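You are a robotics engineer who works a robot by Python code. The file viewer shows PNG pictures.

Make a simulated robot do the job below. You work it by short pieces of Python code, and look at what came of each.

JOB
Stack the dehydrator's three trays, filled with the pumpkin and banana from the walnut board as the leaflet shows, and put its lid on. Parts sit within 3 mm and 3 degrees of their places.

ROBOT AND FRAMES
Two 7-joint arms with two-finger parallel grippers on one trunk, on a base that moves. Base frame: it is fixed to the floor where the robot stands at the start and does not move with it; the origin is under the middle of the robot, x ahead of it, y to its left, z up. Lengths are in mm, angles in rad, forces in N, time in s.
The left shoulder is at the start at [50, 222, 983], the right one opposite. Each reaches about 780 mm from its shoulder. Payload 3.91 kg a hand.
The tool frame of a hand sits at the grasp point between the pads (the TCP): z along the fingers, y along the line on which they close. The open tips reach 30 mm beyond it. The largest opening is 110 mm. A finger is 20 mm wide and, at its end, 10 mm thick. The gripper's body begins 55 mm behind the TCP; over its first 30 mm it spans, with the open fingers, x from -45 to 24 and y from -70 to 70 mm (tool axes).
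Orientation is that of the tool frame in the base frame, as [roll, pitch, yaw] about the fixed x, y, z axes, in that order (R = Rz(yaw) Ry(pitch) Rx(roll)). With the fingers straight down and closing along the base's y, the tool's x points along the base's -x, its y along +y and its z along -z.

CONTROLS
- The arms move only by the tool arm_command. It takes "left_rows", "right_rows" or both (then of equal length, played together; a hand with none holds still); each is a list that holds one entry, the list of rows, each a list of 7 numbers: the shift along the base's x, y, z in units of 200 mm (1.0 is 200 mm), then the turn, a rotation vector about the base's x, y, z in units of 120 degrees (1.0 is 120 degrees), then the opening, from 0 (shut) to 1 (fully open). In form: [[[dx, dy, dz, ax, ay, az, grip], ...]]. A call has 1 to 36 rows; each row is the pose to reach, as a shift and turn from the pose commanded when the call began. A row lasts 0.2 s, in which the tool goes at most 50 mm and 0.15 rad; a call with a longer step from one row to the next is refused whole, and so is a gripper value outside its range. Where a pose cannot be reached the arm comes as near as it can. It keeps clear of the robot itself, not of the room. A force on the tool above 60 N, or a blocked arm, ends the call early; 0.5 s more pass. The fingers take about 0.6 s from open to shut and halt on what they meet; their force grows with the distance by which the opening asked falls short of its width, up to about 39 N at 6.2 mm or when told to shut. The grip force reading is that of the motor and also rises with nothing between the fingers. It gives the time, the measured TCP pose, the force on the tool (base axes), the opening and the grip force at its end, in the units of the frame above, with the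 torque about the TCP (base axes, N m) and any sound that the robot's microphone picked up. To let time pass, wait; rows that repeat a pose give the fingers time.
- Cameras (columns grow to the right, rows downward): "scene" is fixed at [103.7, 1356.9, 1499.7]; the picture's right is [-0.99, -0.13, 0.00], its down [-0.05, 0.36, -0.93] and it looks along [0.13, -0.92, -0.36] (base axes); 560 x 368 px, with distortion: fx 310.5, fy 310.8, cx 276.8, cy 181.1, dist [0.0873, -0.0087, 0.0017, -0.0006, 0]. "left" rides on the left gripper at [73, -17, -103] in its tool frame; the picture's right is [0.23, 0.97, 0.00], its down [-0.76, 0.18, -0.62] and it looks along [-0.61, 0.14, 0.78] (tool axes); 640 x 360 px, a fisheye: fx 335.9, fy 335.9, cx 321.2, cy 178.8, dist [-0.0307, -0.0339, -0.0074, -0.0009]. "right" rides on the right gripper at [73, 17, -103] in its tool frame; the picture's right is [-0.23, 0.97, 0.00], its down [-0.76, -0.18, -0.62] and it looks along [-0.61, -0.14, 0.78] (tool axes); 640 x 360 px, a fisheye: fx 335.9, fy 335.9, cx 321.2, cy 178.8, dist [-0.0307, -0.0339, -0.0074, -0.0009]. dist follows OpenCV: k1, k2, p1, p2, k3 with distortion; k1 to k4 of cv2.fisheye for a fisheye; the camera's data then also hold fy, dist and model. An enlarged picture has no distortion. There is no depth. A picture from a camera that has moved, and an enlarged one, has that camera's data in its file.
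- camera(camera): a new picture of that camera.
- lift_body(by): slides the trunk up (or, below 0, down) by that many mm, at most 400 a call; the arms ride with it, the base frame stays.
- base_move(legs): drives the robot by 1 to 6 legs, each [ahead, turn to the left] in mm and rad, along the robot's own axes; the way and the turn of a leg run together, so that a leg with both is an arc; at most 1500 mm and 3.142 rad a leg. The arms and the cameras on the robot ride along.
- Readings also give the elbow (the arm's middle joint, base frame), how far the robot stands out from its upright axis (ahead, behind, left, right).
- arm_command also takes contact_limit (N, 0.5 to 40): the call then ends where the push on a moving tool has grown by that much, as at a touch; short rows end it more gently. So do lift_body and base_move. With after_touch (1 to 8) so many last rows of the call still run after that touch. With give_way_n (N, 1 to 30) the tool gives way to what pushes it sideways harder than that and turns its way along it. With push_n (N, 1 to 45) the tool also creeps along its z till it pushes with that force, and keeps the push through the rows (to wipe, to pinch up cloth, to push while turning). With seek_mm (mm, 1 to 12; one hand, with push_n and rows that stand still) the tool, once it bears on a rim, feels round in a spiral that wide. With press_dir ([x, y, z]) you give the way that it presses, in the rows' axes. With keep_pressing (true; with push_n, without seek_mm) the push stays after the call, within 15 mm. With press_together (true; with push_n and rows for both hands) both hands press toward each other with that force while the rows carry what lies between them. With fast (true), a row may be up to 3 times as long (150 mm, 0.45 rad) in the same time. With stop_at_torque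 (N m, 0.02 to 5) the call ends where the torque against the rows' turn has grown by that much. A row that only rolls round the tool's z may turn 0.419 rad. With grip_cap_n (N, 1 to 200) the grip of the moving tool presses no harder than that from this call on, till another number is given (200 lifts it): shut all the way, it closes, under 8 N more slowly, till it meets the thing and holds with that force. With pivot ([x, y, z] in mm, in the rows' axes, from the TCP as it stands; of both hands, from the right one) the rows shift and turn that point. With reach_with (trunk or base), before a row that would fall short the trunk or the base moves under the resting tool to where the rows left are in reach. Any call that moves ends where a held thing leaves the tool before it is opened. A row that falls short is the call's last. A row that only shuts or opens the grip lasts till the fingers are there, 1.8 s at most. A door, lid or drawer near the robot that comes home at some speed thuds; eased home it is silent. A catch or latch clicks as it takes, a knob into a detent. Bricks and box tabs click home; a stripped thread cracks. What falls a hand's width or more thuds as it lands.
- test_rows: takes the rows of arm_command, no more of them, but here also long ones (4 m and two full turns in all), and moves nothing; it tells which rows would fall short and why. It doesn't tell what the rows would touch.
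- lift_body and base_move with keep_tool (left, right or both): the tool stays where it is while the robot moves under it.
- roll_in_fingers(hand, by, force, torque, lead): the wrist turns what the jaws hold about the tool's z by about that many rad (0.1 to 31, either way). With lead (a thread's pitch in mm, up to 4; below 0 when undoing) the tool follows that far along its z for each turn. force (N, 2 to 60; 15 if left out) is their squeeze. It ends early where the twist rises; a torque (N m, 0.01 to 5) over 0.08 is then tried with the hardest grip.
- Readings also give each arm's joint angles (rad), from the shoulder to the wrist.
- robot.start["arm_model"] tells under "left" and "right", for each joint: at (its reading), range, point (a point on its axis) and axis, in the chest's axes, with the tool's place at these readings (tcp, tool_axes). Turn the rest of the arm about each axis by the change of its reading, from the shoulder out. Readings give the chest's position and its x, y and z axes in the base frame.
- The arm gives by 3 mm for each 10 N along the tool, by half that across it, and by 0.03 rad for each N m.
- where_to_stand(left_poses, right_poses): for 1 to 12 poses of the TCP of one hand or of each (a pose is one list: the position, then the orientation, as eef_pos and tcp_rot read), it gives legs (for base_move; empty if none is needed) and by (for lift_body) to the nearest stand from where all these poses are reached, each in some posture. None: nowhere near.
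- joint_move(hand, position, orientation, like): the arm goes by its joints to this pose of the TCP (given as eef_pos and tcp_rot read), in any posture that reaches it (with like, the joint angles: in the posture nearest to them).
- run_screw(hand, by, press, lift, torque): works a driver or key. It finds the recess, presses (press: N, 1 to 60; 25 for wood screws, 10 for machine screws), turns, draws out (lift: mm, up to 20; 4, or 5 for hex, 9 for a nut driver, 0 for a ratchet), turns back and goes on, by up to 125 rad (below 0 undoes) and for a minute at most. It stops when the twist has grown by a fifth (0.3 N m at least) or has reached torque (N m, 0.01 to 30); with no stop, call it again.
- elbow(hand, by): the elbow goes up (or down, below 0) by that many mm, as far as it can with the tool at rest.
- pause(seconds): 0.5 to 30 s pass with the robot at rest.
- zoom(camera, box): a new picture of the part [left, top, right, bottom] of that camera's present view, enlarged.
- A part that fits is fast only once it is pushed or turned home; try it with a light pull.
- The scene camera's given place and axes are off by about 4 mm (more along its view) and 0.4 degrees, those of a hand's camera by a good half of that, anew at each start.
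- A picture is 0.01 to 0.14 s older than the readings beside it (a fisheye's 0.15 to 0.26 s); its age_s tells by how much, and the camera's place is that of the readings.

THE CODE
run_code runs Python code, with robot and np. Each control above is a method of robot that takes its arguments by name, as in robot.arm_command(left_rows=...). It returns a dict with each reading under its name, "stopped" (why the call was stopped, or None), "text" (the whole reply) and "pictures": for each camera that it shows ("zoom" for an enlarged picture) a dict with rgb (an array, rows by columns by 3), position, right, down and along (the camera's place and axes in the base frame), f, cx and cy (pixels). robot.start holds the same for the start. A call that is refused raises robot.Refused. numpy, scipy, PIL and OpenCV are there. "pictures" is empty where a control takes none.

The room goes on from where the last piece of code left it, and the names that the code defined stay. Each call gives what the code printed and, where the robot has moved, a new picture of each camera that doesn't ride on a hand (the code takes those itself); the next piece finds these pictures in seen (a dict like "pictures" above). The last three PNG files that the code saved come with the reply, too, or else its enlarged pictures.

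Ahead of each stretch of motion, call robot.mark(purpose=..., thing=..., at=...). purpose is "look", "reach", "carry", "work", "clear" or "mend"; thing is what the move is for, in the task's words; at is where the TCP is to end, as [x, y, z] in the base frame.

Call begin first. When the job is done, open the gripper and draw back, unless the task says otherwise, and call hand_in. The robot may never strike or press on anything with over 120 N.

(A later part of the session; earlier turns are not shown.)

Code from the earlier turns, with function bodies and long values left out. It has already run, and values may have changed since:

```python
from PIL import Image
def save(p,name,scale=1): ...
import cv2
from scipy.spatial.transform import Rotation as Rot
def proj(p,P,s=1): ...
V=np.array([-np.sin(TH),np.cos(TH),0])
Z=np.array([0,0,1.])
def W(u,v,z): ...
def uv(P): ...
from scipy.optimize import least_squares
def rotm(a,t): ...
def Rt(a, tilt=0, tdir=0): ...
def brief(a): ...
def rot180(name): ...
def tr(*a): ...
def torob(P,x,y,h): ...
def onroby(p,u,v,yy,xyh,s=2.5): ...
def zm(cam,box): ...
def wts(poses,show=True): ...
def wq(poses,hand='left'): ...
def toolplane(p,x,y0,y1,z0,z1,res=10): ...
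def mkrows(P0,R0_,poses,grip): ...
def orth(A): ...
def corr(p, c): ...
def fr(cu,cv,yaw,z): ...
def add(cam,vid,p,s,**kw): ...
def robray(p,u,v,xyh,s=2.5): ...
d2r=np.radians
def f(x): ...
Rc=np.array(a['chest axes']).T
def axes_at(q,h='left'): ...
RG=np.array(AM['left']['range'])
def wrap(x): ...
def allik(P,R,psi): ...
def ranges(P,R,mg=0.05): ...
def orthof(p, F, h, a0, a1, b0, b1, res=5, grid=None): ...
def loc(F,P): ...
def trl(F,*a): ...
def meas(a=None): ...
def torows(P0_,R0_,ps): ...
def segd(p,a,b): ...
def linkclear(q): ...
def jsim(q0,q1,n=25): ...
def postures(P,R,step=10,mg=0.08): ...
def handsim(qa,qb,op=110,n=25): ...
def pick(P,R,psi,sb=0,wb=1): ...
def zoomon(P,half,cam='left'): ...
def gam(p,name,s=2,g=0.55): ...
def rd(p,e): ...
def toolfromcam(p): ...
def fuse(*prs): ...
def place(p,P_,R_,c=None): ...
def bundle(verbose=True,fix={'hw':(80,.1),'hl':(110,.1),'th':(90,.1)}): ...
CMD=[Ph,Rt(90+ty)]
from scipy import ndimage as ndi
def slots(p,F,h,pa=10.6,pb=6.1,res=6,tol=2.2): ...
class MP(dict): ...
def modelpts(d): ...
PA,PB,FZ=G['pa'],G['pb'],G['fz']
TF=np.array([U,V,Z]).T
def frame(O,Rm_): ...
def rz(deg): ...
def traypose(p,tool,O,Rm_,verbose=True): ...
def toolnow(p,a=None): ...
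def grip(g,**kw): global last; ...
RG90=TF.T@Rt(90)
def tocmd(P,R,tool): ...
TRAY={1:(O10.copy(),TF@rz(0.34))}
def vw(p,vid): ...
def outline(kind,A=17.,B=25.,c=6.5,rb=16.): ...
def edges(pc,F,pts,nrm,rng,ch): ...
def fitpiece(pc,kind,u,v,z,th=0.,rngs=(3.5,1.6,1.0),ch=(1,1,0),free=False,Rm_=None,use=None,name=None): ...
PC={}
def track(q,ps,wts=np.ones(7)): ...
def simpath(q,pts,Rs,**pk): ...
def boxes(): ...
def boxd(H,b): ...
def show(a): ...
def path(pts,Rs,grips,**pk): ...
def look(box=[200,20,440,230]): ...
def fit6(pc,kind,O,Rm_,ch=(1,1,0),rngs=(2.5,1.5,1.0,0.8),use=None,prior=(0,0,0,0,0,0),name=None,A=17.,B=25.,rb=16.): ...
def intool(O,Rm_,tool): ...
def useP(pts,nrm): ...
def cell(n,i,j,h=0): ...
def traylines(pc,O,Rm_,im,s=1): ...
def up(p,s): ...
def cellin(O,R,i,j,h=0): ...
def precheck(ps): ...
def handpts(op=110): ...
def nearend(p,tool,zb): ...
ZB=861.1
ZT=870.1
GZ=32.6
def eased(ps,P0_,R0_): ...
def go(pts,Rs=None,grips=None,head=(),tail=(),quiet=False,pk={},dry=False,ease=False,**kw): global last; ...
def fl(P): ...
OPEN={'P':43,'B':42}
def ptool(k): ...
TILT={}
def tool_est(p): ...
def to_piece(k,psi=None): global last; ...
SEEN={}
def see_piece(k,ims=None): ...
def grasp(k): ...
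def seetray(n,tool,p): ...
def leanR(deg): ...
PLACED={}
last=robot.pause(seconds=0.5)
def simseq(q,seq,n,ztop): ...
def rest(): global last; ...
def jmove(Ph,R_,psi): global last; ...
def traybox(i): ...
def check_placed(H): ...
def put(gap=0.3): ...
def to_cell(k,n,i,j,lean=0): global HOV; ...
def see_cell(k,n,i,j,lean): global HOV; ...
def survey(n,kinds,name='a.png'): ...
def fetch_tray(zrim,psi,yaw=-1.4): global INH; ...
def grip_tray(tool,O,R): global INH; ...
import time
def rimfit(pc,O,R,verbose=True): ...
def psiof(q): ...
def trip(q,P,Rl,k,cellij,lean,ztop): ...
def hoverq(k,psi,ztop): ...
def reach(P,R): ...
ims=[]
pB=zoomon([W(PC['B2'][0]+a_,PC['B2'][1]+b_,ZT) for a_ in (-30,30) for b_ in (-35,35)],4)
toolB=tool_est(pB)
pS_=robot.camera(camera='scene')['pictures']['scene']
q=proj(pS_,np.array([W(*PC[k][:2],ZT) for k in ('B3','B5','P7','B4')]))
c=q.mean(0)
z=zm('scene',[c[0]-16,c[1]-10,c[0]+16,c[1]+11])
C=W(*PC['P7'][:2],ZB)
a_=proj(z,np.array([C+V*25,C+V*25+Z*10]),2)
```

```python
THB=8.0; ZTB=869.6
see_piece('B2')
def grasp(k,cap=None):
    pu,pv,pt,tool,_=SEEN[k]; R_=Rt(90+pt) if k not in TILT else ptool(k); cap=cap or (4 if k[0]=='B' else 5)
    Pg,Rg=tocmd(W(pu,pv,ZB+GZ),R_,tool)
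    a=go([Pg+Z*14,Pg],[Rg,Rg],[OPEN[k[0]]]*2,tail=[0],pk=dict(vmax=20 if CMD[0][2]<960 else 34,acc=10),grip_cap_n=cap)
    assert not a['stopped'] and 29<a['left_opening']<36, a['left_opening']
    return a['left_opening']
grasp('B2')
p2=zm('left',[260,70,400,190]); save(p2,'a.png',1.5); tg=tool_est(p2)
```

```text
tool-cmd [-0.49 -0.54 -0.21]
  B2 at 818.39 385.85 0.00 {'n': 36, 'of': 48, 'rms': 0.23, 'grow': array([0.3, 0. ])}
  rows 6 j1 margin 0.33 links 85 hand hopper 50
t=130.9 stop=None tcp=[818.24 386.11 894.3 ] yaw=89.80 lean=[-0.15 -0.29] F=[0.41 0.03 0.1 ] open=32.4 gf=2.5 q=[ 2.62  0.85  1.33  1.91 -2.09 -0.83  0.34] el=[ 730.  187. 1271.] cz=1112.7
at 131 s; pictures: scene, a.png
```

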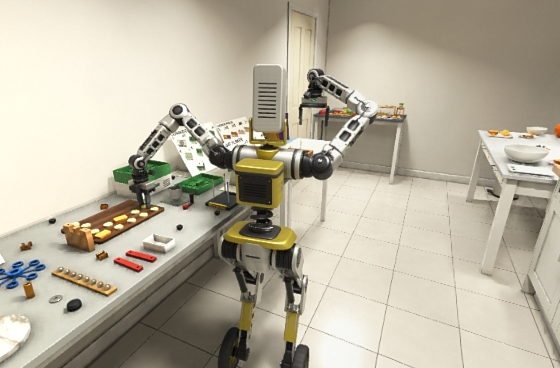

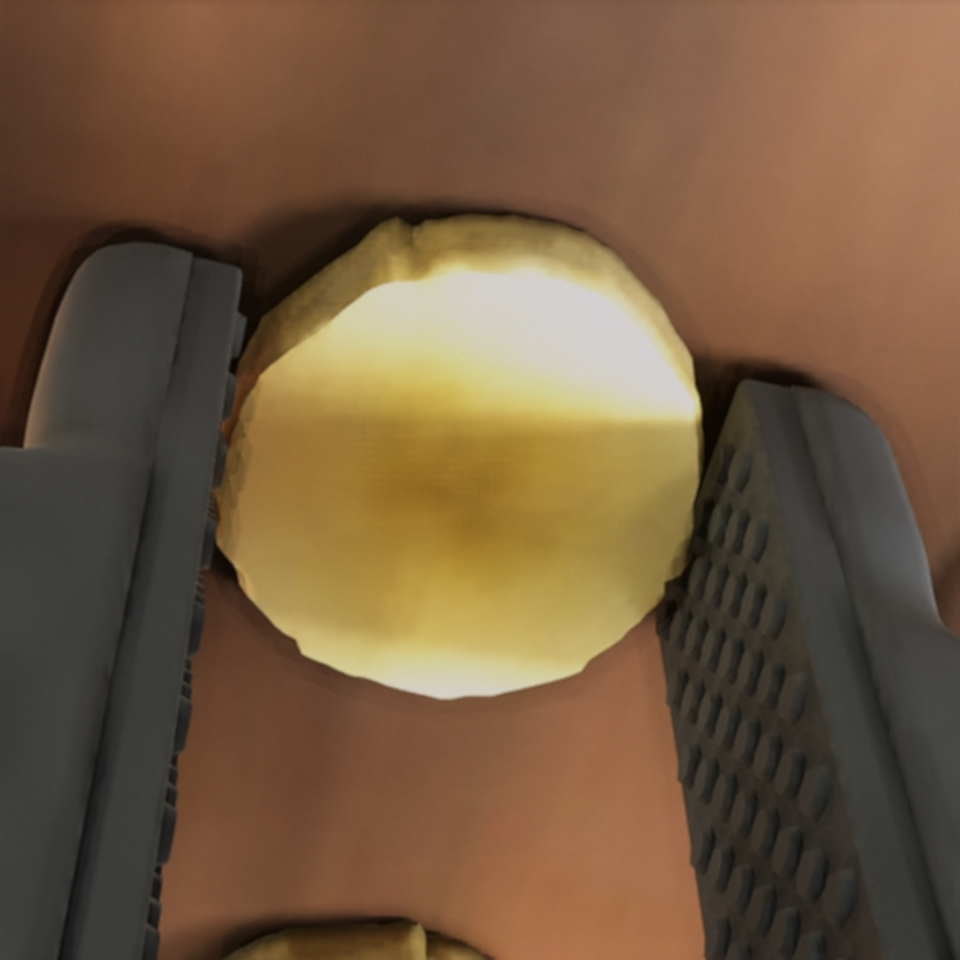

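```python
def fitcyl(pc,O,R,ch=(1,0,0),skip=0,name=None,rb=16.4,rngs=(3.,1.8,1.2)):
    """slice's silhouette: lower edge on the camera's side, upper edge on the far side. O = middle of its underside"""
    t=np.linspace(0,2*np.pi,72,endpoint=False); nrm=np.c_[np.cos(t),np.sin(t)]; O=O.copy(); r=rb
    for rng in rngs:
        c=R.T@(np.array(pc['position'])-O); facing=(c[:2]-nrm*r); facing=(facing*nrm).sum(1)/np.linalg.norm(c[:2]); near=facing>0
        off=np.zeros(72); st=np.zeros(72)
        for m,h in ((near,0.5),(~near,THB)):
            F=frame(O+R[:,2]*h,R); ds=np.arange(-rng-1,rng+1.01,0.1); X=(nrm[m]*r)[:,None]+nrm[m][:,None]*ds[None,:,None]
            P=F(0,0,0)+X[...,:1]*R[:,0]+X[...,1:]*R[:,1]; q=proj(pc,P.reshape(-1,3)).reshape(m.sum(),len(ds),2).astype(np.float32)
            S=np.log(np.maximum(np.asarray(pc['rgb']).astype(np.float32)@np.array(ch,np.float32),5)); prof=cv2.remap(S,q[...,0],q[...,1],cv2.INTER_LINEAR)
            g=-ndi.gaussian_filter1d(prof,2,axis=1,order=1); g[:,:10]=0; g[:,-10:]=0; off[m]=ds[g.argmax(1)]; st[m]=g.max(1)
        ok=(st>0.25*np.median(st))&(np.abs(nrm[:,0])<=np.cos(d2r(skip))+1e-9)
        J=np.c_[nrm,np.ones(72)]
        s=least_squares(lambda d:np.r_[(J@d-off)[ok],0.5*(r+d[2]-rb)],np.zeros(3),loss='soft_l1',f_scale=0.5); O=O+R[:,:2]@s.x[:2]; r+=s.x[2]
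    res=(J@s.x-off)[ok]
    if name is not None:
        im=orthof(pc,frame(O,R),THB,-28,28,-28,28,6); o=np.array(pc['position'])
        for n_,nr in zip(nrm[ok],near[ok]):
            P=O+R@np.r_[n_*r,0.5 if nr else THB]; L=R.T@(P-O); cc=R.T@(o-O); L=cc+(L-cc)*(THB-cc[2])/(L[2]-cc[2]); cv2.circle(im,(int((28-L[1])*6),int((28-L[0])*6)),1,(255,0,0),-1)
        name.append(im)
    return O,f"r={r:.2f} n={(np.abs(res)<0.8).sum()}/{len(res)} rms={np.sqrt(np.mean(np.minimum(res**2,1))):.2f}"
def heldR(k): return RG90 if k not in TILT else (TF.T@Rt(90,TILT[k][0],90))
def heldbanana(k,p2,ims,ch=(1,0,0)):
    Rq=heldR(k).T; h0=HELD0.get(k,np.array([0,0,GZ]))
    O,inf=fitcyl(place(p2,np.zeros(3),np.eye(3)),h0.astype(float),Rq,ch=ch,skip=30,name=ims); print('  held',O,inf); assert np.abs(O-h0).max()<3
    return np.array([O[0],0.5*O[1],O[2]])
HELD0={}
print(RG90, TF.T@Rt(90))
ims=[]; print(heldbanana('B2',p2,ims,ch=(0,1,0)))
O_,inf=fitcyl(place(pB,*toolB),W(818.4,385.8,ZTB-8),TF,ch=(0,1,0),name=ims); print(uv(O_),inf)
Image.fromarray(np.concatenate(ims,1)).resize((1344,672)).save('a.png')
```

```text
[[-0. -1.  0.]
 [-1. -0.  0.]
 [ 0.  0. -1.]] [[-0. -1.  0.]
 [-1. -0.  0.]
 [ 0.  0. -1.]]
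  held [-0.45  0.17 32.6 ] r=16.46 n=50/50 rms=0.31
[-0.45  0.09 32.6 ]
[818.24 385.91 861.6 ] r=16.27 n=72/72 rms=0.33
at 131 s; pictures: a.png
```

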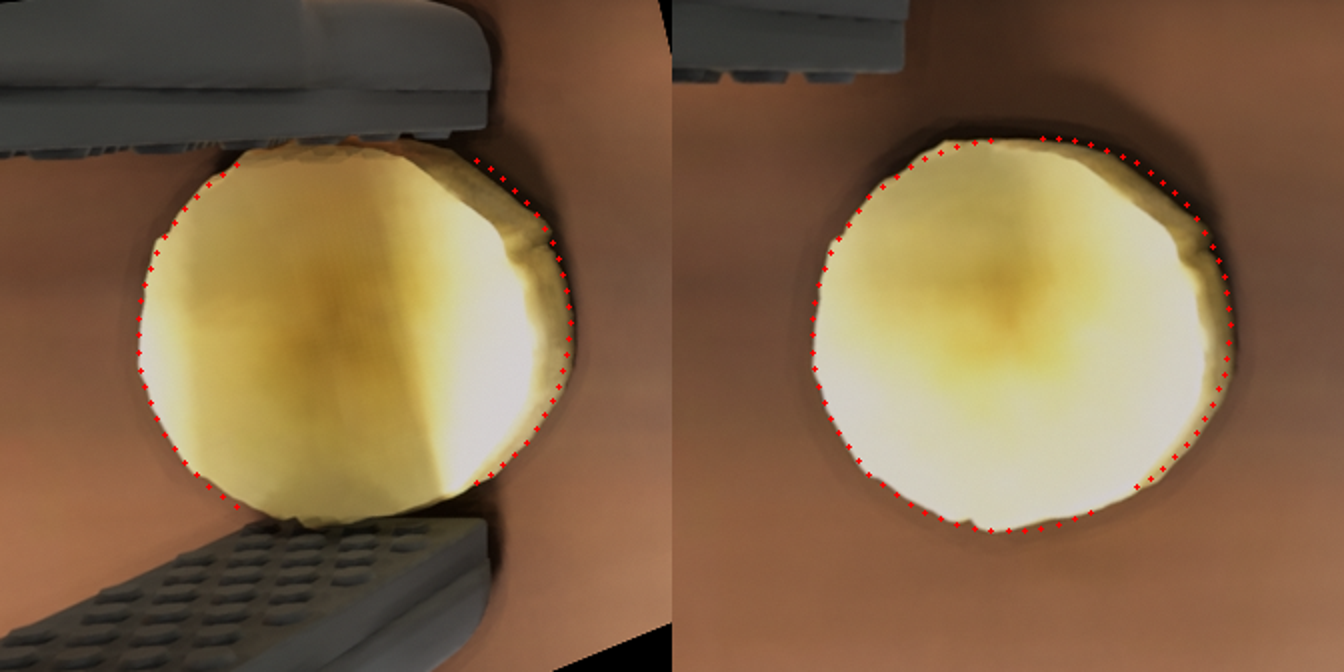

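```python
def check_placed(H):
    k=H['k']
    p=zm('left',traybox(H['i'])); tool=tool_est(p)
    try: O,R=seetray(H['n'],tool,p); print('  true-cmd',uv(tool[0]-(O-TRAY[H['n']][0])-CMD[0]))
    except Exception as e: print('  slot fit failed',repr(e)); O,R=TRAY[H['n']]
    p2=zm('left',[255,60,405,195]); ims=[]; pc=place(p2,*tool); turn=0
    if k[0]=='P':
        C=cellin(O,R,H['i'],H['j'],8.3); O_,Rp,inf=fit6(pc,'P',C,R,name=ims,ch=(2,0,-1),prior=(0,0,100,3000,3000,0)); turn=np.degrees(Rot.from_matrix(R.T@Rp).as_rotvec()[2])
    else:
        C=cellin(O,R,H['i'],H['j'],0); O_,inf=fitcyl(pc,C,R,name=ims,skip=20)
    e=R.T@(O_-C); print(f"  {k} in tray {H['n']} cell {H['i']},{H['j']}: error a={e[0]:.2f} b={e[1]:.2f} turn={turn:.2f}",inf,' tool above floor',round((R.T@(tool[0]-O))[2]-FZ,2))
    PLACED[k]=(H['n'],H['i'],H['j'],e,ims[0]); return ims[0]
_see_piece=see_piece
def see_piece(k,ims=None):
    if k[0]=='P': return _see_piece(k)
    u_,v_,t_=PC[k]; p=zoomon([W(u_+a_,v_+b_,ZT) for a_ in (-30,30) for b_ in (-35,35)],4); tool=tool_est(p); print('  tool-cmd',uv(tool[0]-CMD[0]))
    ims=[]; O_,inf=fitcyl(place(p,*tool),W(u_-0.5,v_-1.2,ZTB-8),TF,ch=(0,1,0),name=ims); c=uv(O_); print(f'  {k} at',c,inf)
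    SEEN[k]=(c[0],c[1],0.,tool,ims[0]); assert np.hypot(c[0]-u_,c[1]-v_)<4
    return SEEN[k]
H=to_cell('B2',2,-1,-1,0)
Image.fromarray(H['im']).resize((672,672)).save('a.png'); Image.fromarray(traylines(place(H['p'],*H['tool']),H['O'],H['R'],up(H['p'],1.3),1.3)).save('b.png')
```

```text
rows 13 j1 margin 0.35 links 77 hand hopper 56
t=134.0 stop=None tcp=[ 954.67  141.41 1025.6 ] yaw=90.49 lean=[-0.09 -0.23] F=[-0.31  0.32 -0.2 ] open=32.4 gf=2.9 q=[ 2.17  0.54  1.6   1.29 -2.17 -1.41  1.23] el=[ 682.   59. 1254.] cz=1114.0
  tray n=151 rms=0.10px O=[1001.9   212.69  985.94] rot(deg u,v,z)=[0.02 0.06 0.31]
  true-cmd [0.02 0.32 0.14]
  held [-0.33  0.18 32.6 ] r=16.60 n=45/50 rms=0.41
at 134 s; pictures: scene, a.png, b.png
```

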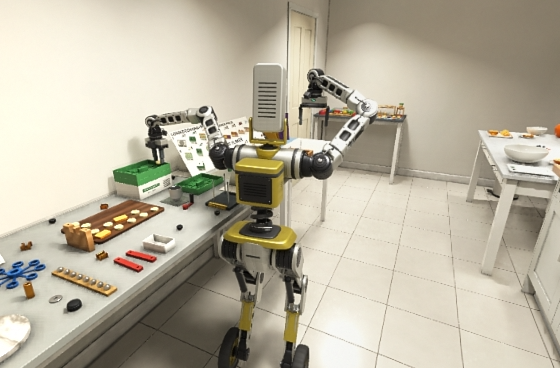

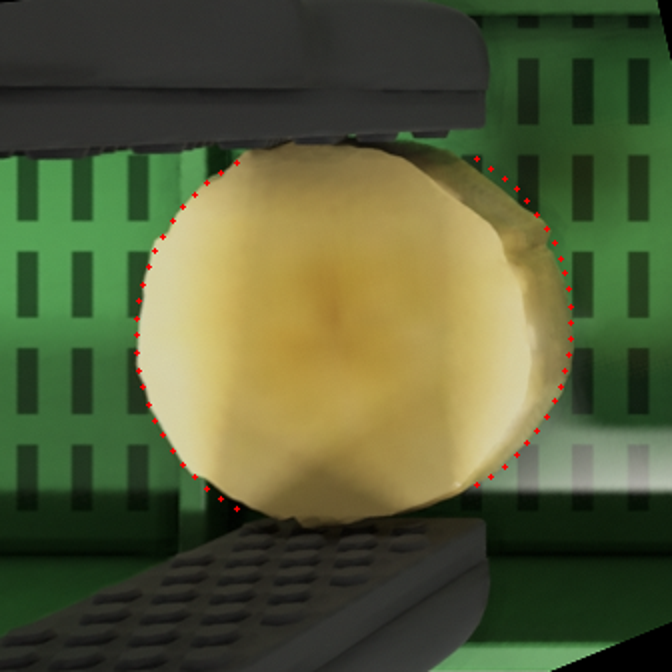

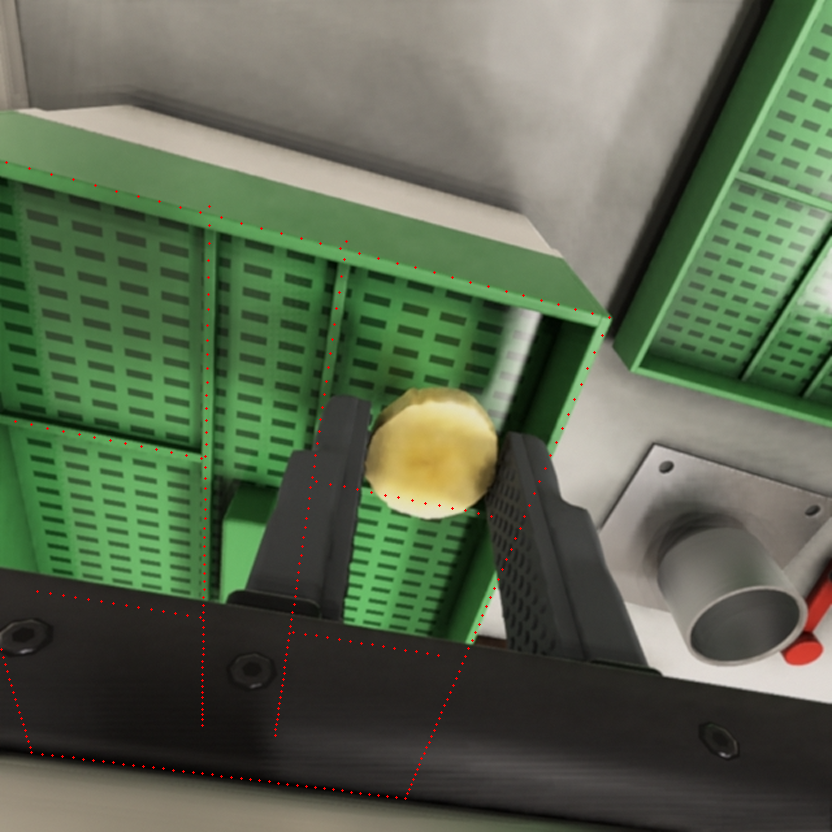

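```python
im=put(0.3); Image.fromarray(im).resize((672,672)).save('a.png')
q0=np.array(last['left_joint angles'])
TILT['B10']=(8,55)
def ptool(k):
    u_,v_,t_=PC[k]; return Rt(90+t_) if k not in TILT else Rt(TILT[k][1],*TILT[k])
for psi in (-70,-80,-90,-100):
    for seq in ([('B6',(1,-1),3),('B7',(1,0),3),('B8',(1,1),3),('B9',(-1,0),0),('B10',(-1,1),0)],):
        q=hoverq(seq[0][0],psi,986.3); P=None; Rl=None; print('psi',psi)
        for k,c,l in seq:
            q,P,Rl,inf=trip(q,P,Rl,k,c,l,986.3); print('  ',k,c,q,inf)
```

```text
rows 5 j6 margin 0.61 links 68 hand stack 62
t=135.7 stop=None tcp=[955.38 139.85 994.1 ] yaw=90.31 lean=[-0.15  0.23] F=[-0.73 -0.34  1.1 ] open=32.2 gf=3.1 q=[ 2.13  0.55  1.67  1.31 -2.15 -1.33  1.23] el=[ 687.   59. 1242.] cz=1113.4
t=136.3 stop=None tcp=[955.35 139.95 994.1 ] yaw=90.31 lean=[-0.21  0.23] F=[ 0.12 -0.38 -0.6 ] open=36.6 gf=0.0 q=[ 2.13  0.55  1.67  1.31 -2.16 -1.33  1.22] el=[ 687.   59. 1242.] cz=1113.5
  tray n=84 rms=0.15px O=[1002.02  213.07  986.47] rot(deg u,v,z)=[-0.1   0.01  0.23]
  true-cmd [-0.21 -0.25 -0.01]
  B2 in tray 2 cell -1,-1: error a=-0.02 b=-0.27 turn=0.00 r=16.39 n=57/57 rms=0.36  tool above floor 32.63
psi -70
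   B6 (1, -1) [ 1.96  0.9   1.58  0.66 -1.96 -1.52  1.42] {'margin': 'j1:-0.15', 'clear': 85, 'elz': 1177, 'step': np.float64(0.11)}
   B7 (1, 0) [ 2.03  0.97  1.5   0.75 -1.96 -1.5   1.25] {'margin': 'j1:-0.11', 'clear': 85, 'elz': 1148, 'step': np.float64(0.12)}
   B8 (1, 1) [ 2.1   1.1   1.36  0.74 -1.89 -1.52  1.12] {'margin': 'j1:-0.98', 'clear': 85, 'elz': 1172, 'step': np.float64(0.18)}
   B9 (-1, 0) [ 1.9   0.66  1.45  1.38 -1.84 -1.54  0.94] {'margin': 'j1:-1.19', 'clear': 45, 'elz': 1154, 'step': np.float64(0.34)}
   B10 (-1, 1) [ 1.97  0.81  1.38  1.37 -1.86 -1.52  0.79] {'margin': 'j1:-1.36', 'clear': 47, 'elz': 1141, 'step': np.float64(0.37)}
psi -80
   B6 (1, -1) [ 1.92  0.9   1.54  0.66 -1.88 -1.54  1.41] {'margin': 'j1:-0.01', 'clear': 82, 'elz': 1158, 'step': np.float64(0.14)}
   B7 (1, 0) [ 3.77  1.88 -2.25  0.75  0.03 -2.03  1.62] {'margin': 'j1:-0.98', 'clear': 58, 'elz': 1024, 'step': np.float64(0.23)}
   B8 (1, 1) [ 3.38  1.81 -1.83  0.74  0.03 -2.02  1.49] {'margin': 'j1:-1.01', 'clear': 61, 'elz': 1033, 'step': np.float64(0.28)}
   B9 (-1, 0) [ 3.7   2.19 -1.97  1.38 -0.32 -2.4   1.41] {'margin': 'j1:-1.27', 'clear': 28, 'elz': 985, 'step': np.float64(0.15)}
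   B10 (-1, 1) [ 3.5   2.11 -1.73  1.36 -0.33 -2.39  1.25] {'margin': 'j1:-1.37', 'clear': 31, 'elz': 990, 'step': np.float64(0.38)}
psi -90
   B6 (1, -1) [ 1.89  0.9   1.51  0.66 -1.83 -1.56  1.41] {'margin': 'j1:0.04', 'clear': 78, 'elz': 1145, 'step': np.float64(0.31)}
   B7 (1, 0) [ 3.89  1.9  -2.24  0.75 -0.11 -2.02  1.57] {'margin': 'j1:-1.11', 'clear': 58, 'elz': 1030, 'step': np.float64(0.69)}
   B8 (1, 1) [ 3.48  1.82 -1.86  0.74 -0.06 -2.02  1.46] {'margin': 'j1:-1.10', 'clear': 61, 'elz': 1038, 'step': np.float64(0.14)}
   B9 (-1, 0) [ 3.76  2.2  -1.98  1.38 -0.41 -2.38  1.35] {'margin': 'j1:-1.32', 'clear': 28, 'elz': 987, 'step': np.float64(0.11)}
   B10 (-1, 1) [ 3.49  2.11 -1.73  1.36 -0.32 -2.39  1.26] {'margin': 'j1:-1.40', 'clear': 30, 'elz': 991, 'step': np.float64(0.2)}
psi -100
   B6 (1, -1) [ 4.24  2.01 -2.48  0.66 -0.24 -1.97  1.65] {'margin': 'j1:-1.51', 'clear': 45, 'elz': 1002, 'step': np.float64(0.25)}
   B7 (1, 0) [ 3.8   1.88 -2.25  0.75 -0.01 -2.03  1.61] {'margin': 'j1:-1.51', 'clear': 51, 'elz': 1018, 'step': np.float64(0.15)}
   B8 (1, 1) [ 3.39  1.82 -1.84  0.74  0.02 -2.02  1.49] {'margin': 'j1:-1.02', 'clear': 61, 'elz': 1034, 'step': np.float64(0.19)}
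   B9 (-1, 0) [ 3.71  2.19 -1.97  1.38 -0.33 -2.39  1.4 ] {'margin': 'j1:-1.28', 'clear': 28, 'elz': 985, 'step': np.float64(0.14)}
   B10 (-1, 1) [ 3.46  2.11 -1.72  1.36 -0.28 -2.4   1.28] {'margin': 'j1:-1.38', 'clear': 30, 'elz': 990, 'step': np.float64(0.33)}
at 136 s; pictures: scene, a.png
```

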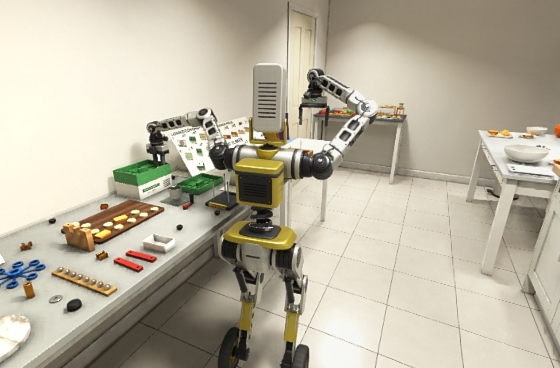

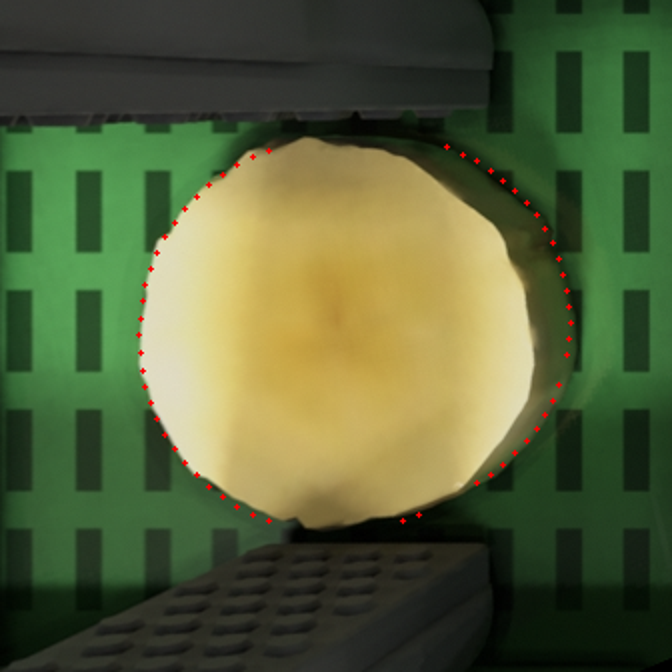

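```python
ax=axes_at(q0); print('j1 axis',uv(Rc@ax[0]))
for k in ('B3','B5','P7','B6','B7','P8','B8','B9','B10'):
    u_,v_,t_=PC[k]; R_=ptool(k); g=uv(W(u_,v_,ZB+2.5)-R_[:,2]*30); print(k)
    for psi in (-60,-75,-90,-105,-120):
        s=''
        for z_ in (1036,g[2]):
            for s_,w_,q,el in allik(W(g[0],g[1],z_),R_,d2r(psi)):
                mg=np.minimum(q-RG[:,0],RG[:,1]-q)
                if w_==1 and mg.min()>-0.15: s+=f" | z{z_:.0f} sb{s_} {q} j{mg.argmin()+1}:{mg.min():.2f} elz{uv(el)[2]:.0f}"
        print('  ',psi,s)
```

```text
j1 axis [-0.99 -0.16  0.  ]
B3
   -60  | z1036 sb0 [ 2.53  0.81  0.82  1.92 -2.13 -1.34  0.08] j1:0.44 elz1281 | z1036 sb1 [-0.61  2.33 -2.33  1.92 -2.13 -1.34  0.08] j2:0.23 elz1281 | z894 sb0 [ 2.39  1.05  1.2   1.99 -1.79 -1.08 -0.08] j4:0.52 elz1215 | z894 sb1 [-0.75  2.09 -1.94  1.99 -1.79 -1.08 -0.08] j1:0.40 elz1215
   -75  | z1036 sb0 [ 2.28  0.95  0.85  1.92 -1.97 -1.54 -0.02] j6:0.47 elz1228 | z1036 sb1 [-0.86  2.19 -2.29  1.92 -1.97 -1.54 -0.02] j3:0.27 elz1228 | z894 sb0 [ 1.95  1.11  1.45  1.99 -1.64 -1.3  -0.11] j4:0.52 elz1158 | z894 sb1 [-1.19  2.04 -1.69  1.99 -1.64 -1.3  -0.11] j1:-0.04 elz1158
   -90  | z1036 sb0 [ 1.97  1.08  0.97  1.92 -1.83 -1.74 -0.1 ] j6:0.27 elz1172 | z1036 sb1 [-1.18  2.06 -2.18  1.92 -1.83 -1.74 -0.1 ] j1:-0.02 elz1172 | z894 sb0 [ 1.46  1.1   1.74  1.99 -1.5  -1.53 -0.11] j6:0.48 elz1098
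   -105  | z1036 sb0 [ 1.52  1.18  1.21  1.92 -1.7  -1.95 -0.14] j6:0.05 elz1116 | z894 sb0 [ 1.03  1.04  1.97  1.99 -1.36 -1.75 -0.08] j6:0.26 elz1037
   -120  | z894 sb0 [ 0.68  0.94  2.12  1.99 -1.2  -1.96 -0.01] j6:0.05 elz981
B5
   -60  | z1036 sb0 [ 2.76  0.94  0.59  1.74 -2.13 -1.37  0.04] j1:0.21 elz1273 | z1036 sb1 [-0.39  2.2  -2.55  1.74 -2.13 -1.37  0.04] j3:0.02 elz1273 | z894 sb0 [ 2.7   1.19  0.88  1.81 -1.84 -1.11 -0.09] j1:0.26 elz1206 | z894 sb1 [-0.44  1.95 -2.26  1.81 -1.84 -1.11 -0.09] j3:0.30 elz1206
   -75  | z1036 sb0 [ 2.54  1.11  0.61  1.74 -1.95 -1.55 -0.06] j1:0.43 elz1224 | z1036 sb1 [-0.6   2.03 -2.54  1.74 -1.95 -1.55 -0.06] j3:0.03 elz1224 | z894 sb0 [ 2.15  1.29  1.23  1.81 -1.67 -1.32 -0.13] j6:0.69 elz1154 | z894 sb1 [-0.99  1.85 -1.91  1.81 -1.67 -1.32 -0.13] j1:0.16 elz1154
   -90  | z1036 sb0 [ 2.21  1.26  0.74  1.74 -1.79 -1.75 -0.12] j6:0.26 elz1172 | z1036 sb1 [-0.93  1.88 -2.4   1.74 -1.79 -1.75 -0.12] j3:0.16 elz1172 | z894 sb0 [ 1.39  1.3   1.81  1.81 -1.51 -1.53 -0.13] j6:0.48 elz1098
   -105  | z1036 sb0 [ 1.54  1.38  1.22  1.74 -1.63 -1.95 -0.14] j6:0.06 elz1119 | z894 sb0 [ 0.78  1.21  2.22  1.81 -1.35 -1.73 -0.1 ] j6:0.28 elz1042
   -120  | z1036 sb0 [ 0.5   1.36  2.07  1.74 -1.46 -2.15 -0.14] j6:-0.14 elz1070 | z894 sb0 [ 0.42  1.08  2.38  1.81 -1.17 -1.93 -0.04] j6:0.08 elz989
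P7
   -60  | z1036 sb0 [ 2.81  1.    0.61  1.51 -2.13 -1.41 -0.1 ] j1:0.16 elz1261 | z1036 sb1 [-0.33  2.14 -2.53  1.51 -2.13 -1.41 -0.1 ] j3:0.04 elz1261 | z894 sb0 [ 2.7   1.23  0.9   1.58 -1.9  -1.15 -0.19] j1:0.26 elz1195 | z894 sb1 [-0.44  1.91 -2.24  1.58 -1.9  -1.15 -0.19] j3:0.32 elz1195
   -75  | z1036 sb0 [ 2.6   1.15  0.61  1.51 -1.93 -1.57 -0.18] j1:0.37 elz1218 | z1036 sb1 [-0.54  1.99 -2.54  1.51 -1.93 -1.57 -0.18] j3:0.03 elz1218 | z894 sb0 [ 2.14  1.32  1.25  1.58 -1.71 -1.34 -0.24] j6:0.67 elz1148 | z894 sb1 [-1.    1.82 -1.89  1.58 -1.71 -1.34 -0.24] j1:0.15 elz1148
   -90  | z1036 sb0 [ 2.29  1.29  0.71  1.51 -1.75 -1.75 -0.22] j6:0.26 elz1171 | z1036 sb1 [-0.86  1.85 -2.44  1.51 -1.75 -1.75 -0.22] j3:0.13 elz1171 | z894 sb0 [ 1.36  1.33  1.82  1.58 -1.52 -1.52 -0.24] j6:0.48 elz1098
   -105  | z1036 sb0 [ 1.65  1.4   1.13  1.51 -1.56 -1.93 -0.24] j6:0.08 elz1125 | z894 sb0 [ 0.76  1.25  2.21  1.58 -1.34 -1.71 -0.22] j6:0.30 elz1048
   -120  | z1036 sb0 [ 0.56  1.4   2.02  1.51 -1.36 -2.11 -0.22] j6:-0.10 elz1081 | z894 sb0 [ 0.39  1.13  2.37  1.58 -1.14 -1.89 -0.16] j6:0.12 elz1001
B6
   -60  | z1036 sb0 [ 3.1   1.03  0.27  1.52 -2.13 -1.41  0.03] j1:-0.13 elz1262
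   -75  | z1036 sb0 [ 3.01  1.21  0.15  1.52 -1.93 -1.57 -0.05] j1:-0.05 elz1218 | z894 sb0 [ 2.94  1.44  0.44  1.59 -1.7  -1.34 -0.11] j1:0.03 elz1148 | z894 sb1 [-0.2   1.71 -2.7   1.59 -1.7  -1.34 -0.11] j3:-0.13 elz1148
   -90  | z1036 sb0 [ 2.96  1.38  0.02  1.52 -1.75 -1.75 -0.1 ] j1:0.01 elz1171 | z894 sb0 [ 0.83  1.5   2.36  1.59 -1.52 -1.52 -0.12] j3:0.21 elz1098
   -105  | z1036 sb1 [ 0.75  1.59  2.03  1.52 -1.56 -1.93 -0.12] j6:0.08 elz1124
   -120  | z1036 sb1 [ 2.59  1.74  0.    1.52 -1.37 -2.11 -0.1 ] j6:-0.11 elz1081
B7
   -60 
   -75  | z1036 sb0 [ 3.1   1.23  0.11  1.29 -1.92 -1.6   0.14] j1:-0.13 elz1211 | z894 sb0 [ 3.05  1.46  0.34  1.37 -1.73 -1.36  0.09] j1:-0.09 elz1142
   -90  | z1036 sb0 [ 3.09  1.39 -0.09  1.29 -1.71 -1.75  0.1 ] j1:-0.13 elz1171 | z894 sb0 [ 0.59  1.51  2.59  1.37 -1.53 -1.52  0.08] j3:-0.02 elz1098
   -105  | z1036 sb1 [ 0.68  1.62  2.11  1.29 -1.51 -1.91  0.1 ] j6:0.09 elz1131
   -120  | z1036 sb1 [ 2.4   1.71  0.19  1.29 -1.29 -2.07  0.13] j6:-0.06 elz1093 | z894 sb1 [ 3.08  1.94 -0.32  1.37 -1.12 -1.85  0.16] j1:-0.11 elz1014
P8
   -60 
   -75  | z1036 sb1 [ 0.5   1.95  2.7   1.2  -1.91 -1.61  0.09] j3:-0.13 elz1209 | z894 sb1 [ 1.07  1.79  2.31  1.28 -1.74 -1.36  0.04] j3:0.25 elz1139
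   -90  | z1036 sb1 [ 0.8   1.84  2.2   1.2  -1.7  -1.75  0.06] j6:0.25 elz1171 | z894 sb0 [-1.28  1.4  -1.82  1.28 -1.53 -1.52  0.03] j1:-0.13 elz1098 | z894 sb1 [ 1.86  1.74  1.32  1.28 -1.53 -1.52  0.03] j6:0.48 elz1098
   -105  | z1036 sb1 [ 1.38  1.8   1.42  1.2  -1.49 -1.9   0.05] j6:0.10 elz1133 | z894 sb0 [-0.71  1.3  -2.59  1.28 -1.32 -1.68  0.05] j3:-0.02 elz1057 | z894 sb1 [ 2.43  1.84  0.55  1.28 -1.32 -1.68  0.05] j6:0.33 elz1057
   -120  | z1036 sb0 [-1.28  1.27 -2.41  1.2  -1.26 -2.05  0.09] j1:-0.12 elz1098 | z1036 sb1 [ 1.87  1.87  0.73  1.2  -1.26 -2.05  0.09] j6:-0.04 elz1098 | z894 sb1 [ 2.6   1.98  0.18  1.28 -1.11 -1.83  0.11] j6:0.18 elz1019
B8
   -60  | z894 sb1 [ 0.9   1.9   2.71  1.08 -2.   -1.26  0.19] j3:-0.14 elz1165
   -75  | z1036 sb1 [ 0.62  1.95  2.61  0.99 -1.9  -1.63  0.2 ] j3:-0.05 elz1202 | z894 sb1 [ 1.2   1.8   2.18  1.08 -1.77 -1.39  0.15] j3:0.38 elz1133
   -90  | z1036 sb1 [ 0.88  1.87  2.14  0.99 -1.67 -1.76  0.17] j6:0.25 elz1171 | z894 sb1 [ 1.82  1.77  1.35  1.08 -1.54 -1.52  0.14] j6:0.48 elz1098
   -105  | z1036 sb1 [ 1.31  1.83  1.49  0.99 -1.44 -1.88  0.17] j6:0.12 elz1140 | z894 sb0 [-0.84  1.3  -2.48  1.08 -1.32 -1.66  0.16] j3:0.09 elz1064 | z894 sb1 [ 2.3   1.84  0.66  1.08 -1.32 -1.66  0.16] j6:0.35 elz1064
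   -120  | z1036 sb1 [ 1.71  1.88  0.88  0.99 -1.2  -2.01  0.21] j6:0.00 elz1111 | z894 sb1 [ 2.48  1.96  0.26  1.08 -1.09 -1.78  0.21] j6:0.22 elz1032
B9
   -60  | z894 sb1 [ 1.14  1.88  2.5   0.75 -2.04 -1.33  0.47] j3:0.07 elz1142
   -75  | z1036 sb1 [ 0.83  1.97  2.47  0.62 -1.88 -1.68  0.51] j3:0.10 elz1188 | z894 sb1 [ 1.4   1.82  2.    0.75 -1.79 -1.42  0.44] j3:0.56 elz1121
   -90  | z1036 sb1 [ 0.99  1.92  2.06  0.62 -1.63 -1.76  0.49] j6:0.25 elz1171 | z894 sb1 [ 1.78  1.81  1.39  0.75 -1.55 -1.52  0.43] j6:0.49 elz1098
   -105  | z1036 sb1 [ 1.22  1.9   1.6   0.62 -1.38 -1.84  0.5 ] j6:0.17 elz1153 | z894 sb0 [-1.04  1.29 -2.31  0.75 -1.31 -1.62  0.44] j1:0.12 elz1075 | z894 sb1 [ 2.11  1.86  0.83  0.75 -1.31 -1.62  0.44] j6:0.39 elz1075
   -120  | z1036 sb1 [ 1.45  1.92  1.13  0.62 -1.12 -1.92  0.52] j6:0.09 elz1137 | z894 sb1 [ 2.28  1.93  0.42  0.75 -1.06 -1.71  0.48] j6:0.30 elz1054
B10
   -60  | z1036 sb1 [ 0.97  2.06  2.61  0.33 -2.13 -1.54  0.1 ] j3:-0.04 elz1183 | z893 sb1 [ 1.32  1.9   2.32  0.55 -2.06 -1.24  0.  ] j3:0.24 elz1127
   -75  | z1036 sb1 [ 1.02  2.02  2.3   0.33 -1.87 -1.58  0.09] j3:0.27 elz1177 | z893 sb1 [ 1.52  1.86  1.89  0.55 -1.8  -1.31 -0.02] j4:0.51 elz1113
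   -90  | z1036 sb1 [ 1.11  2.    1.97  0.33 -1.61 -1.62  0.08] j4:0.29 elz1170 | z893 sb1 [ 1.76  1.86  1.4   0.55 -1.55 -1.38 -0.03] j4:0.51 elz1097
   -105  | z1036 sb1 [ 1.21  1.99  1.62  0.33 -1.36 -1.66  0.08] j4:0.29 elz1163 | z893 sb0 [-1.16  1.25 -2.2   0.55 -1.3  -1.45 -0.02] j1:-0.01 elz1082 | z893 sb1 [ 1.98  1.89  0.94  0.55 -1.3  -1.45 -0.02] j4:0.51 elz1082
   -120  | z1036 sb1 [ 1.31  2.    1.27  0.33 -1.1  -1.7   0.1 ] j4:0.29 elz1156 | z893 sb0 [-1.02  1.2  -2.58  0.55 -1.05 -1.51  0.01] j3:-0.02 elz1067 | z893 sb1 [ 2.12  1.94  0.56  0.55 -1.05 -1.51  0.01] j6:0.49 elz1067
at 136 s; pictures: none, as the robot has not moved
```

```python
def hd(c): return np.hypot(max(921-c[0],0,c[0]-1083),max(102-c[1],0,c[1]-325))
def gate(c,g,d=60):
    """point on the line from c (over the stack) to g at d mm from the stack's side"""
    for t in np.linspace(0,1,200):
        x=np.array(c[:2])+(np.array(g[:2])-c[:2])*t
        if hd(x)>=d: break
    return x,t
def gpose(k):
    u_,v_,t_=PC[k]; R_=ptool(k)
    return (W(u_,v_,ZB+GZ) if k not in TILT else W(u_,v_,ZB)-R_@HELD0[k]),R_
def cpose(k,n,i,j,lean,O=None):
    O,R=(W(1001.8,213.3,956.1+30*(n-1)),TF@rz(0.3)) if n not in TRAY else TRAY[n]
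    Rc_=leanR(lean)@R@heldR(k); return cellin(O,R,i,j)-Rc_@HELD0.get(k,np.array([0,0,GZ])),Rc_
def slerp(Ra,Rb,t): return Rot.from_rotvec(Rot.from_matrix(Rb@Ra.T).as_rotvec()*t).as_matrix()@Ra
def outpath(P,Rl,k,ztop,zh=938.):
    G,R_=gpose(k); c=uv(P); g=uv(G); x,t=gate(c,g)
    return [W(c[0],c[1],ztop+52),W(x[0],x[1],ztop+48),W(g[0],g[1],zh)],[Rl,slerp(Rl,R_,t),R_],[16,45]
def inpath(G,R_,k,n,i,j,lean,ztop):
    Pf,Rc_=cpose(k,n,i,j,lean); g=uv(G); h=uv(Pf); h[2]=ztop+39+17*np.sin(d2r(lean))+(GZ-HELD0.get(k,[0,0,GZ])[2])*0; x,t=gate(h,g,70)
    return [G+Z*40,W(x[0],x[1],ztop+52),W(h[0],h[1],ztop+46),W(*h)],[R_,slerp(Rc_,R_,t),Rc_,Rc_],[30,45,25],Pf
# tilted hold for the farthest slice: finger ends stay 2.3 mm over the board
t_=d2r(8); HELD0['B10']=np.array([0,0,30.])+heldR('B10').T@np.array([0,0,-(2.2+10*np.sin(t_))]); print(HELD0, gpose('B10'))
def sim2(q,P,Rl,k,n,cellij,lean):
    ztop=956.3+30*(n-1); G,R_=gpose(k); ps=[]
    if P is not None:
        pts,Rs,bl=outpath(P,Rl,k,ztop); ps+=path([P]+pts,[Rl]+Rs,[0]*4,vmax=20,acc=20,blend=bl)
    Hv=G.copy(); Hv[2]=938; ps+=path([Hv,G],[R_,R_],[0,0],vmax=20,acc=20)
    pts,Rs,bl,Pf=inpath(G,R_,k,n,*cellij,lean,ztop); ps+=path([G]+pts+[Pf],[R_]+Rs+[Rs[-1]],[0]*6,vmax=20,acc=20,blend=bl+[1])
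    Q=track(q,[(p[0],p[1]) for p in ps]); mg=np.minimum(Q-RG[:,0],RG[:,1]-Q).min(0); cl=min(linkclear(x)[0] for x in Q[-12::2]); step=np.abs(np.diff(Q,axis=0)).max()
    return Q[-1],Pf,Rs[-1],(round(mg.min(),2),f'j{mg.argmin()+1}',round(cl),round(step,2))
def hovq(k,psi,z=938.):
    G,R_=gpose(k); Hv=G.copy(); Hv[2]=z
    return [q for s_,w_,q,el in allik(Hv,R_,d2r(psi)) if w_==1 and np.minimum(q-RG[:,0],RG[:,1]-q).min()>0.1]
t0=time.time()
for k in ('B6','B7','P8','B8','B9','B10'):
    for psi in (-75,-82,-88,-92,-96,-100,-106,-112):
        for q in hovq(k,psi):
            print(k,psi,q,[sim2(q,None,None,k,2,c,l)[3] for c,l in (((-1,0),0),((1,1),3),((1,-1),3))])
print(time.time()-t0)
```

```text
3,  314.58,  894.4 ]), array([[-0.79, -0.6 ,  0.11],
       [-0.6 ,  0.8 ,  0.08],
       [-0.14, -0.  , -0.99]]))
B6 -82 [ 2.74  1.44  0.48  1.59 -1.69 -1.49 -0.12] [(np.float64(0.19), 'j1', 70, np.float64(0.08)), (np.float64(0.19), 'j1', 85, np.float64(0.12)), (np.float64(0.19), 'j1', 85, np.float64(0.14))]
B6 -88 [ 2.29  1.5   0.86  1.59 -1.62 -1.57 -0.12] [(np.float64(0.4), 'j6', 48, np.float64(0.07)), (np.float64(0.38), 'j6', 85, np.float64(0.12)), (np.float64(0.38), 'j6', 75, np.float64(0.14))]
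B6 -88 [-0.85  1.64 -2.29  1.59 -1.62 -1.57 -0.12] [(np.float64(-0.09), 'j1', 48, np.float64(0.07)), (np.float64(0.06), 'j1', 85, np.float64(0.12)), (np.float64(-0.12), 'j1', 75, np.float64(0.14))]
B6 -92 [ 1.55  1.52  1.54  1.59 -1.57 -1.62 -0.12] [(np.float64(-0.0), 'j6', 37, np.float64(0.07)), (np.float64(0.05), 'j6', 79, np.float64(0.12)), (np.float64(0.02), 'j6', 67, np.float64(0.14))]
B6 -96 [ 0.79  1.5   2.26  1.59 -1.52 -1.67 -0.12] [(np.float64(-0.37), 'j6', 42, np.float64(0.08)), (np.float64(-0.2), 'j6', 63, np.float64(0.14)), (np.float64(-0.32), 'j6', 51, np.float64(0.14))]
B7 -88 [ 2.49  1.51  0.66  1.37 -1.62 -1.57  0.08] [(np.float64(0.42), 'j1', 61, np.float64(0.08)), (np.float64(0.42), 'j1', 85, np.float64(0.1)), (np.float64(0.42), 'j6', 85, np.float64(0.12))]
B7 -92 [ 1.62  1.54  1.47  1.37 -1.56 -1.62  0.08] [(np.float64(0.04), 'j6', 35, np.float64(0.06)), (np.float64(0.08), 'j6', 82, np.float64(0.11)), (np.float64(0.06), 'j6', 73, np.float64(0.12))]
B7 -96 [ 0.63  1.52  2.41  1.37 -1.51 -1.66  0.08] [(np.float64(-0.4), 'j6', 37, np.float64(0.09)), (np.float64(-0.19), 'j6', 66, np.float64(0.13)), (np.float64(-0.31), 'j6', 53, np.float64(0.12))]
P8 -82 [ 1.01  1.77  2.22  1.28 -1.7  -1.51  0.03] [(np.float64(-0.35), 'j6', 42, np.float64(0.07)), (np.float64(-0.16), 'j6', 68, np.float64(0.13)), (np.float64(-0.28), 'j6', 54, np.float64(0.13))]
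P8 -88 [ 1.31  1.74  1.84  1.28 -1.62 -1.57  0.03] [(np.float64(-0.19), 'j6', 56, np.float64(0.06)), (np.float64(-0.07), 'j6', 73, np.float64(0.14)), (np.float64(-0.14), 'j6', 63, np.float64(0.13))]
P8 -92 [ 1.55  1.74  1.54  1.28 -1.56 -1.62  0.03] [(np.float64(-0.03), 'j6', 40, np.float64(0.06)), (np.float64(0.04), 'j6', 79, np.float64(0.12)), (np.float64(0.0), 'j6', 74, np.float64(0.13))]
P8 -96 [ 1.79  1.74  1.25  1.28 -1.51 -1.66  0.03] [(np.float64(0.15), 'j6', 30, np.float64(0.06)), (np.float64(0.16), 'j6', 84, np.float64(0.11)), (np.float64(0.16), 'j6', 68, np.float64(0.13))]
P8 -100 [ 2.    1.76  0.99  1.28 -1.45 -1.7   0.03] [(np.float64(0.29), 'j6', 36, np.float64(0.07)), (np.float64(0.28), 'j6', 85, np.float64(0.1)), (np.float64(0.3), 'j6', 72, np.float64(0.13))]
P8 -106 [-0.92  1.34 -2.45  1.28 -1.36 -1.76  0.04] [(np.float64(-0.05), 'j1', 52, np.float64(0.08)), (np.float64(0.08), 'j1', 85, np.float64(0.1)), (np.float64(-0.1), 'j1', 82, np.float64(0.13))]
P8 -106 [ 2.22  1.8   0.69  1.28 -1.36 -1.76  0.04] [(np.float64(0.26), 'j6', 52, np.float64(0.08)), (np.float64(0.26), 'j6', 85, np.float64(0.1)), (np.float64(0.26), 'j6', 82, np.float64(0.13))]
P8 -112 [ 2.35  1.85  0.48  1.28 -1.28 -1.82  0.06] [(np.float64(0.2), 'j6', 66, np.float64(0.13)), (np.float64(0.2), 'j6', 85, np.float64(0.1)), (np.float64(0.2), 'j6', 85, np.float64(0.13))]
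B8 -75 [ 0.92  1.83  2.42  1.09 -1.81 -1.46  0.15] [(np.float64(-0.41), 'j6', 36, np.float64(0.09)), (np.float64(-0.17), 'j6', 70, np.float64(0.13)), (np.float64(-0.3), 'j6', 55, np.float64(0.12))]
B8 -82 [ 1.12  1.79  2.12  1.09 -1.7  -1.52  0.14] [(np.float64(-0.31), 'j6', 43, np.float64(0.07)), (np.float64(-0.12), 'j6', 72, np.float64(0.13)), (np.float64(-0.23), 'j6', 58, np.float64(0.12))]
B8 -88 [ 1.36  1.77  1.8   1.09 -1.61 -1.58  0.14] [(np.float64(-0.17), 'j6', 56, np.float64(0.06)), (np.float64(-0.04), 'j6', 75, np.float64(0.14)), (np.float64(-0.11), 'j6', 66, np.float64(0.12))]
B8 -92 [ 1.54  1.76  1.56  1.09 -1.56 -1.61  0.13] [(np.float64(-0.04), 'j6', 43, np.float64(0.06)), (np.float64(0.03), 'j6', 79, np.float64(0.13)), (np.float64(-0.0), 'j6', 74, np.float64(0.12))]
B8 -96 [ 1.72  1.77  1.32  1.09 -1.5  -1.65  0.14] [(np.float64(0.1), 'j6', 32, np.float64(0.06)), (np.float64(0.12), 'j6', 83, np.float64(0.11)), (np.float64(0.11), 'j6', 75, np.float64(0.12))]
B8 -100 [ 1.88  1.78  1.1   1.09 -1.44 -1.69  0.14] [(np.float64(0.23), 'j6', 31, np.float64(0.06)), (np.float64(0.21), 'j6', 84, np.float64(0.1)), (np.float64(0.23), 'j6', 75, np.float64(0.12))]
B8 -106 [ 2.08  1.81  0.82  1.09 -1.35 -1.74  0.15] [(np.float64(0.29), 'j6', 44, np.float64(0.07)), (np.float64(0.29), 'j6', 85, np.float64(0.09)), (np.float64(0.29), 'j6', 82, np.float64(0.12))]
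B8 -112 [ 2.21  1.85  0.6   1.09 -1.25 -1.79  0.17] [(np.float64(0.23), 'j6', 58, np.float64(0.1)), (np.float64(0.23), 'j6', 85, np.float64(0.09)), (np.float64(0.23), 'j6', 85, np.float64(0.12))]
B9 -75 [ 1.11  1.84  2.25  0.75 -1.82 -1.5   0.44] [(np.float64(-0.36), 'j6', 36, np.float64(0.1)), (np.float64(-0.11), 'j6', 71, np.float64(0.12)), (np.float64(-0.23), 'j6', 62, np.float64(0.12))]
B9 -82 [ 1.26  1.82  1.99  0.75 -1.71 -1.54  0.43] [(np.float64(-0.27), 'j6', 44, np.float64(0.08)), (np.float64(-0.07), 'j6', 72, np.float64(0.13)), (np.float64(-0.16), 'j6', 64, np.float64(0.11))]
B9 -88 [ 1.41  1.81  1.75  0.75 -1.61 -1.58  0.43] [(np.float64(-0.16), 'j6', 55, np.float64(0.08)), (np.float64(-0.03), 'j6', 74, np.float64(0.13)), (np.float64(-0.08), 'j6', 69, np.float64(0.1))]
B9 -92 [ 1.52  1.8   1.58  0.75 -1.55 -1.61  0.43] [(np.float64(-0.07), 'j6', 49, np.float64(0.08)), (np.float64(0.02), 'j6', 77, np.float64(0.13)), (np.float64(-0.02), 'j6', 74, np.float64(0.1))]
B9 -96 [ 1.63  1.81  1.41  0.75 -1.48 -1.63  0.43] [(np.float64(0.03), 'j6', 37, np.float64(0.08)), (np.float64(0.07), 'j6', 80, np.float64(0.12)), (np.float64(0.05), 'j6', 79, np.float64(0.1))]
B9 -100 [ 1.73  1.81  1.24  0.75 -1.42 -1.66  0.43] [(np.float64(0.12), 'j6', 31, np.float64(0.08)), (np.float64(0.12), 'j6', 83, np.float64(0.11)), (np.float64(0.13), 'j6', 82, np.float64(0.1))]
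B9 -106 [ 1.87  1.83  1.01  0.75 -1.32 -1.7   0.44] [(np.float64(0.25), 'j6', 33, np.float64(0.08)), (np.float64(0.21), 'j6', 84, np.float64(0.1)), (np.float64(0.24), 'j6', 82, np.float64(0.1))]
B9 -112 [ 1.98  1.85  0.8   0.75 -1.22 -1.74  0.45] [(np.float64(0.28), 'j6', 43, np.float64(0.08)), (np.float64(0.28), 'j6', 85, np.float64(0.09)), (np.float64(0.28), 'j6', 84, np.float64(0.1))]
B10 -75 [ 1.26  1.87  2.12  0.56 -1.82 -1.38 -0.03] [(np.float64(-0.26), 'j6', 38, np.float64(0.11)), (np.float64(-0.04), 'j6', 68, np.float64(0.12)), (np.float64(-0.11), 'j6', 62, np.float64(0.12))]
B10 -82 [ 1.36  1.86  1.9   0.56 -1.71 -1.41 -0.03] [(np.float64(-0.16), 'j6', 47, np.float64(0.1)), (np.float64(0.01), 'j6', 70, np.float64(0.12)), (np.float64(-0.04), 'j6', 65, np.float64(0.11))]
B10 -88 [ 1.46  1.85  1.7   0.56 -1.61 -1.44 -0.04] [(np.float64(-0.06), 'j6', 50, np.float64(0.1)), (np.float64(0.07), 'j6', 72, np.float64(0.12)), (np.float64(0.03), 'j6', 70, np.float64(0.1))]
B10 -92 [ 1.53  1.85  1.57  0.56 -1.54 -1.46 -0.04] [(np.float64(0.01), 'j6', 39, np.float64(0.1)), (np.float64(0.11), 'j6', 75, np.float64(0.11)), (np.float64(0.09), 'j6', 73, np.float64(0.1))]
B10 -96 [ 1.6   1.85  1.44  0.56 -1.47 -1.48 -0.03] [(np.float64(0.09), 'j6', 28, np.float64(0.1)), (np.float64(0.16), 'j6', 77, np.float64(0.11)), (np.float64(0.15), 'j6', 77, np.float64(0.1))]
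B10 -100 [ 1.66  1.85  1.31  0.56 -1.4  -1.5  -0.03] [(np.float64(0.16), 'j6', 20, np.float64(0.1)), (np.float64(0.21), 'j6', 80, np.float64(0.1)), (np.float64(0.21), 'j6', 79, np.float64(0.11))]
B10 -106 [ 1.76  1.86  1.12  0.56 -1.3  -1.53 -0.03] [(np.float64(0.26), 'j6', 17, np.float64(0.1)), (np.float64(0.28), 'j6', 83, np.float64(0.09)), (np.float64(0.27), 'j6', 78, np.float64(0.11))]
B10 -112 [ 1.84  1.88  0.94  0.56 -1.2  -1.56 -0.02] [(np.float64(0.35), 'j6', 21, np.float64(0.1)), (np.float64(0.34), 'j6', 84, np.float64(0.08)), (np.float64(0.32), 'j6', 79, np.float64(0.1))]
22.04636240005493
at 136 s; pictures: none, as the robot has not moved
```

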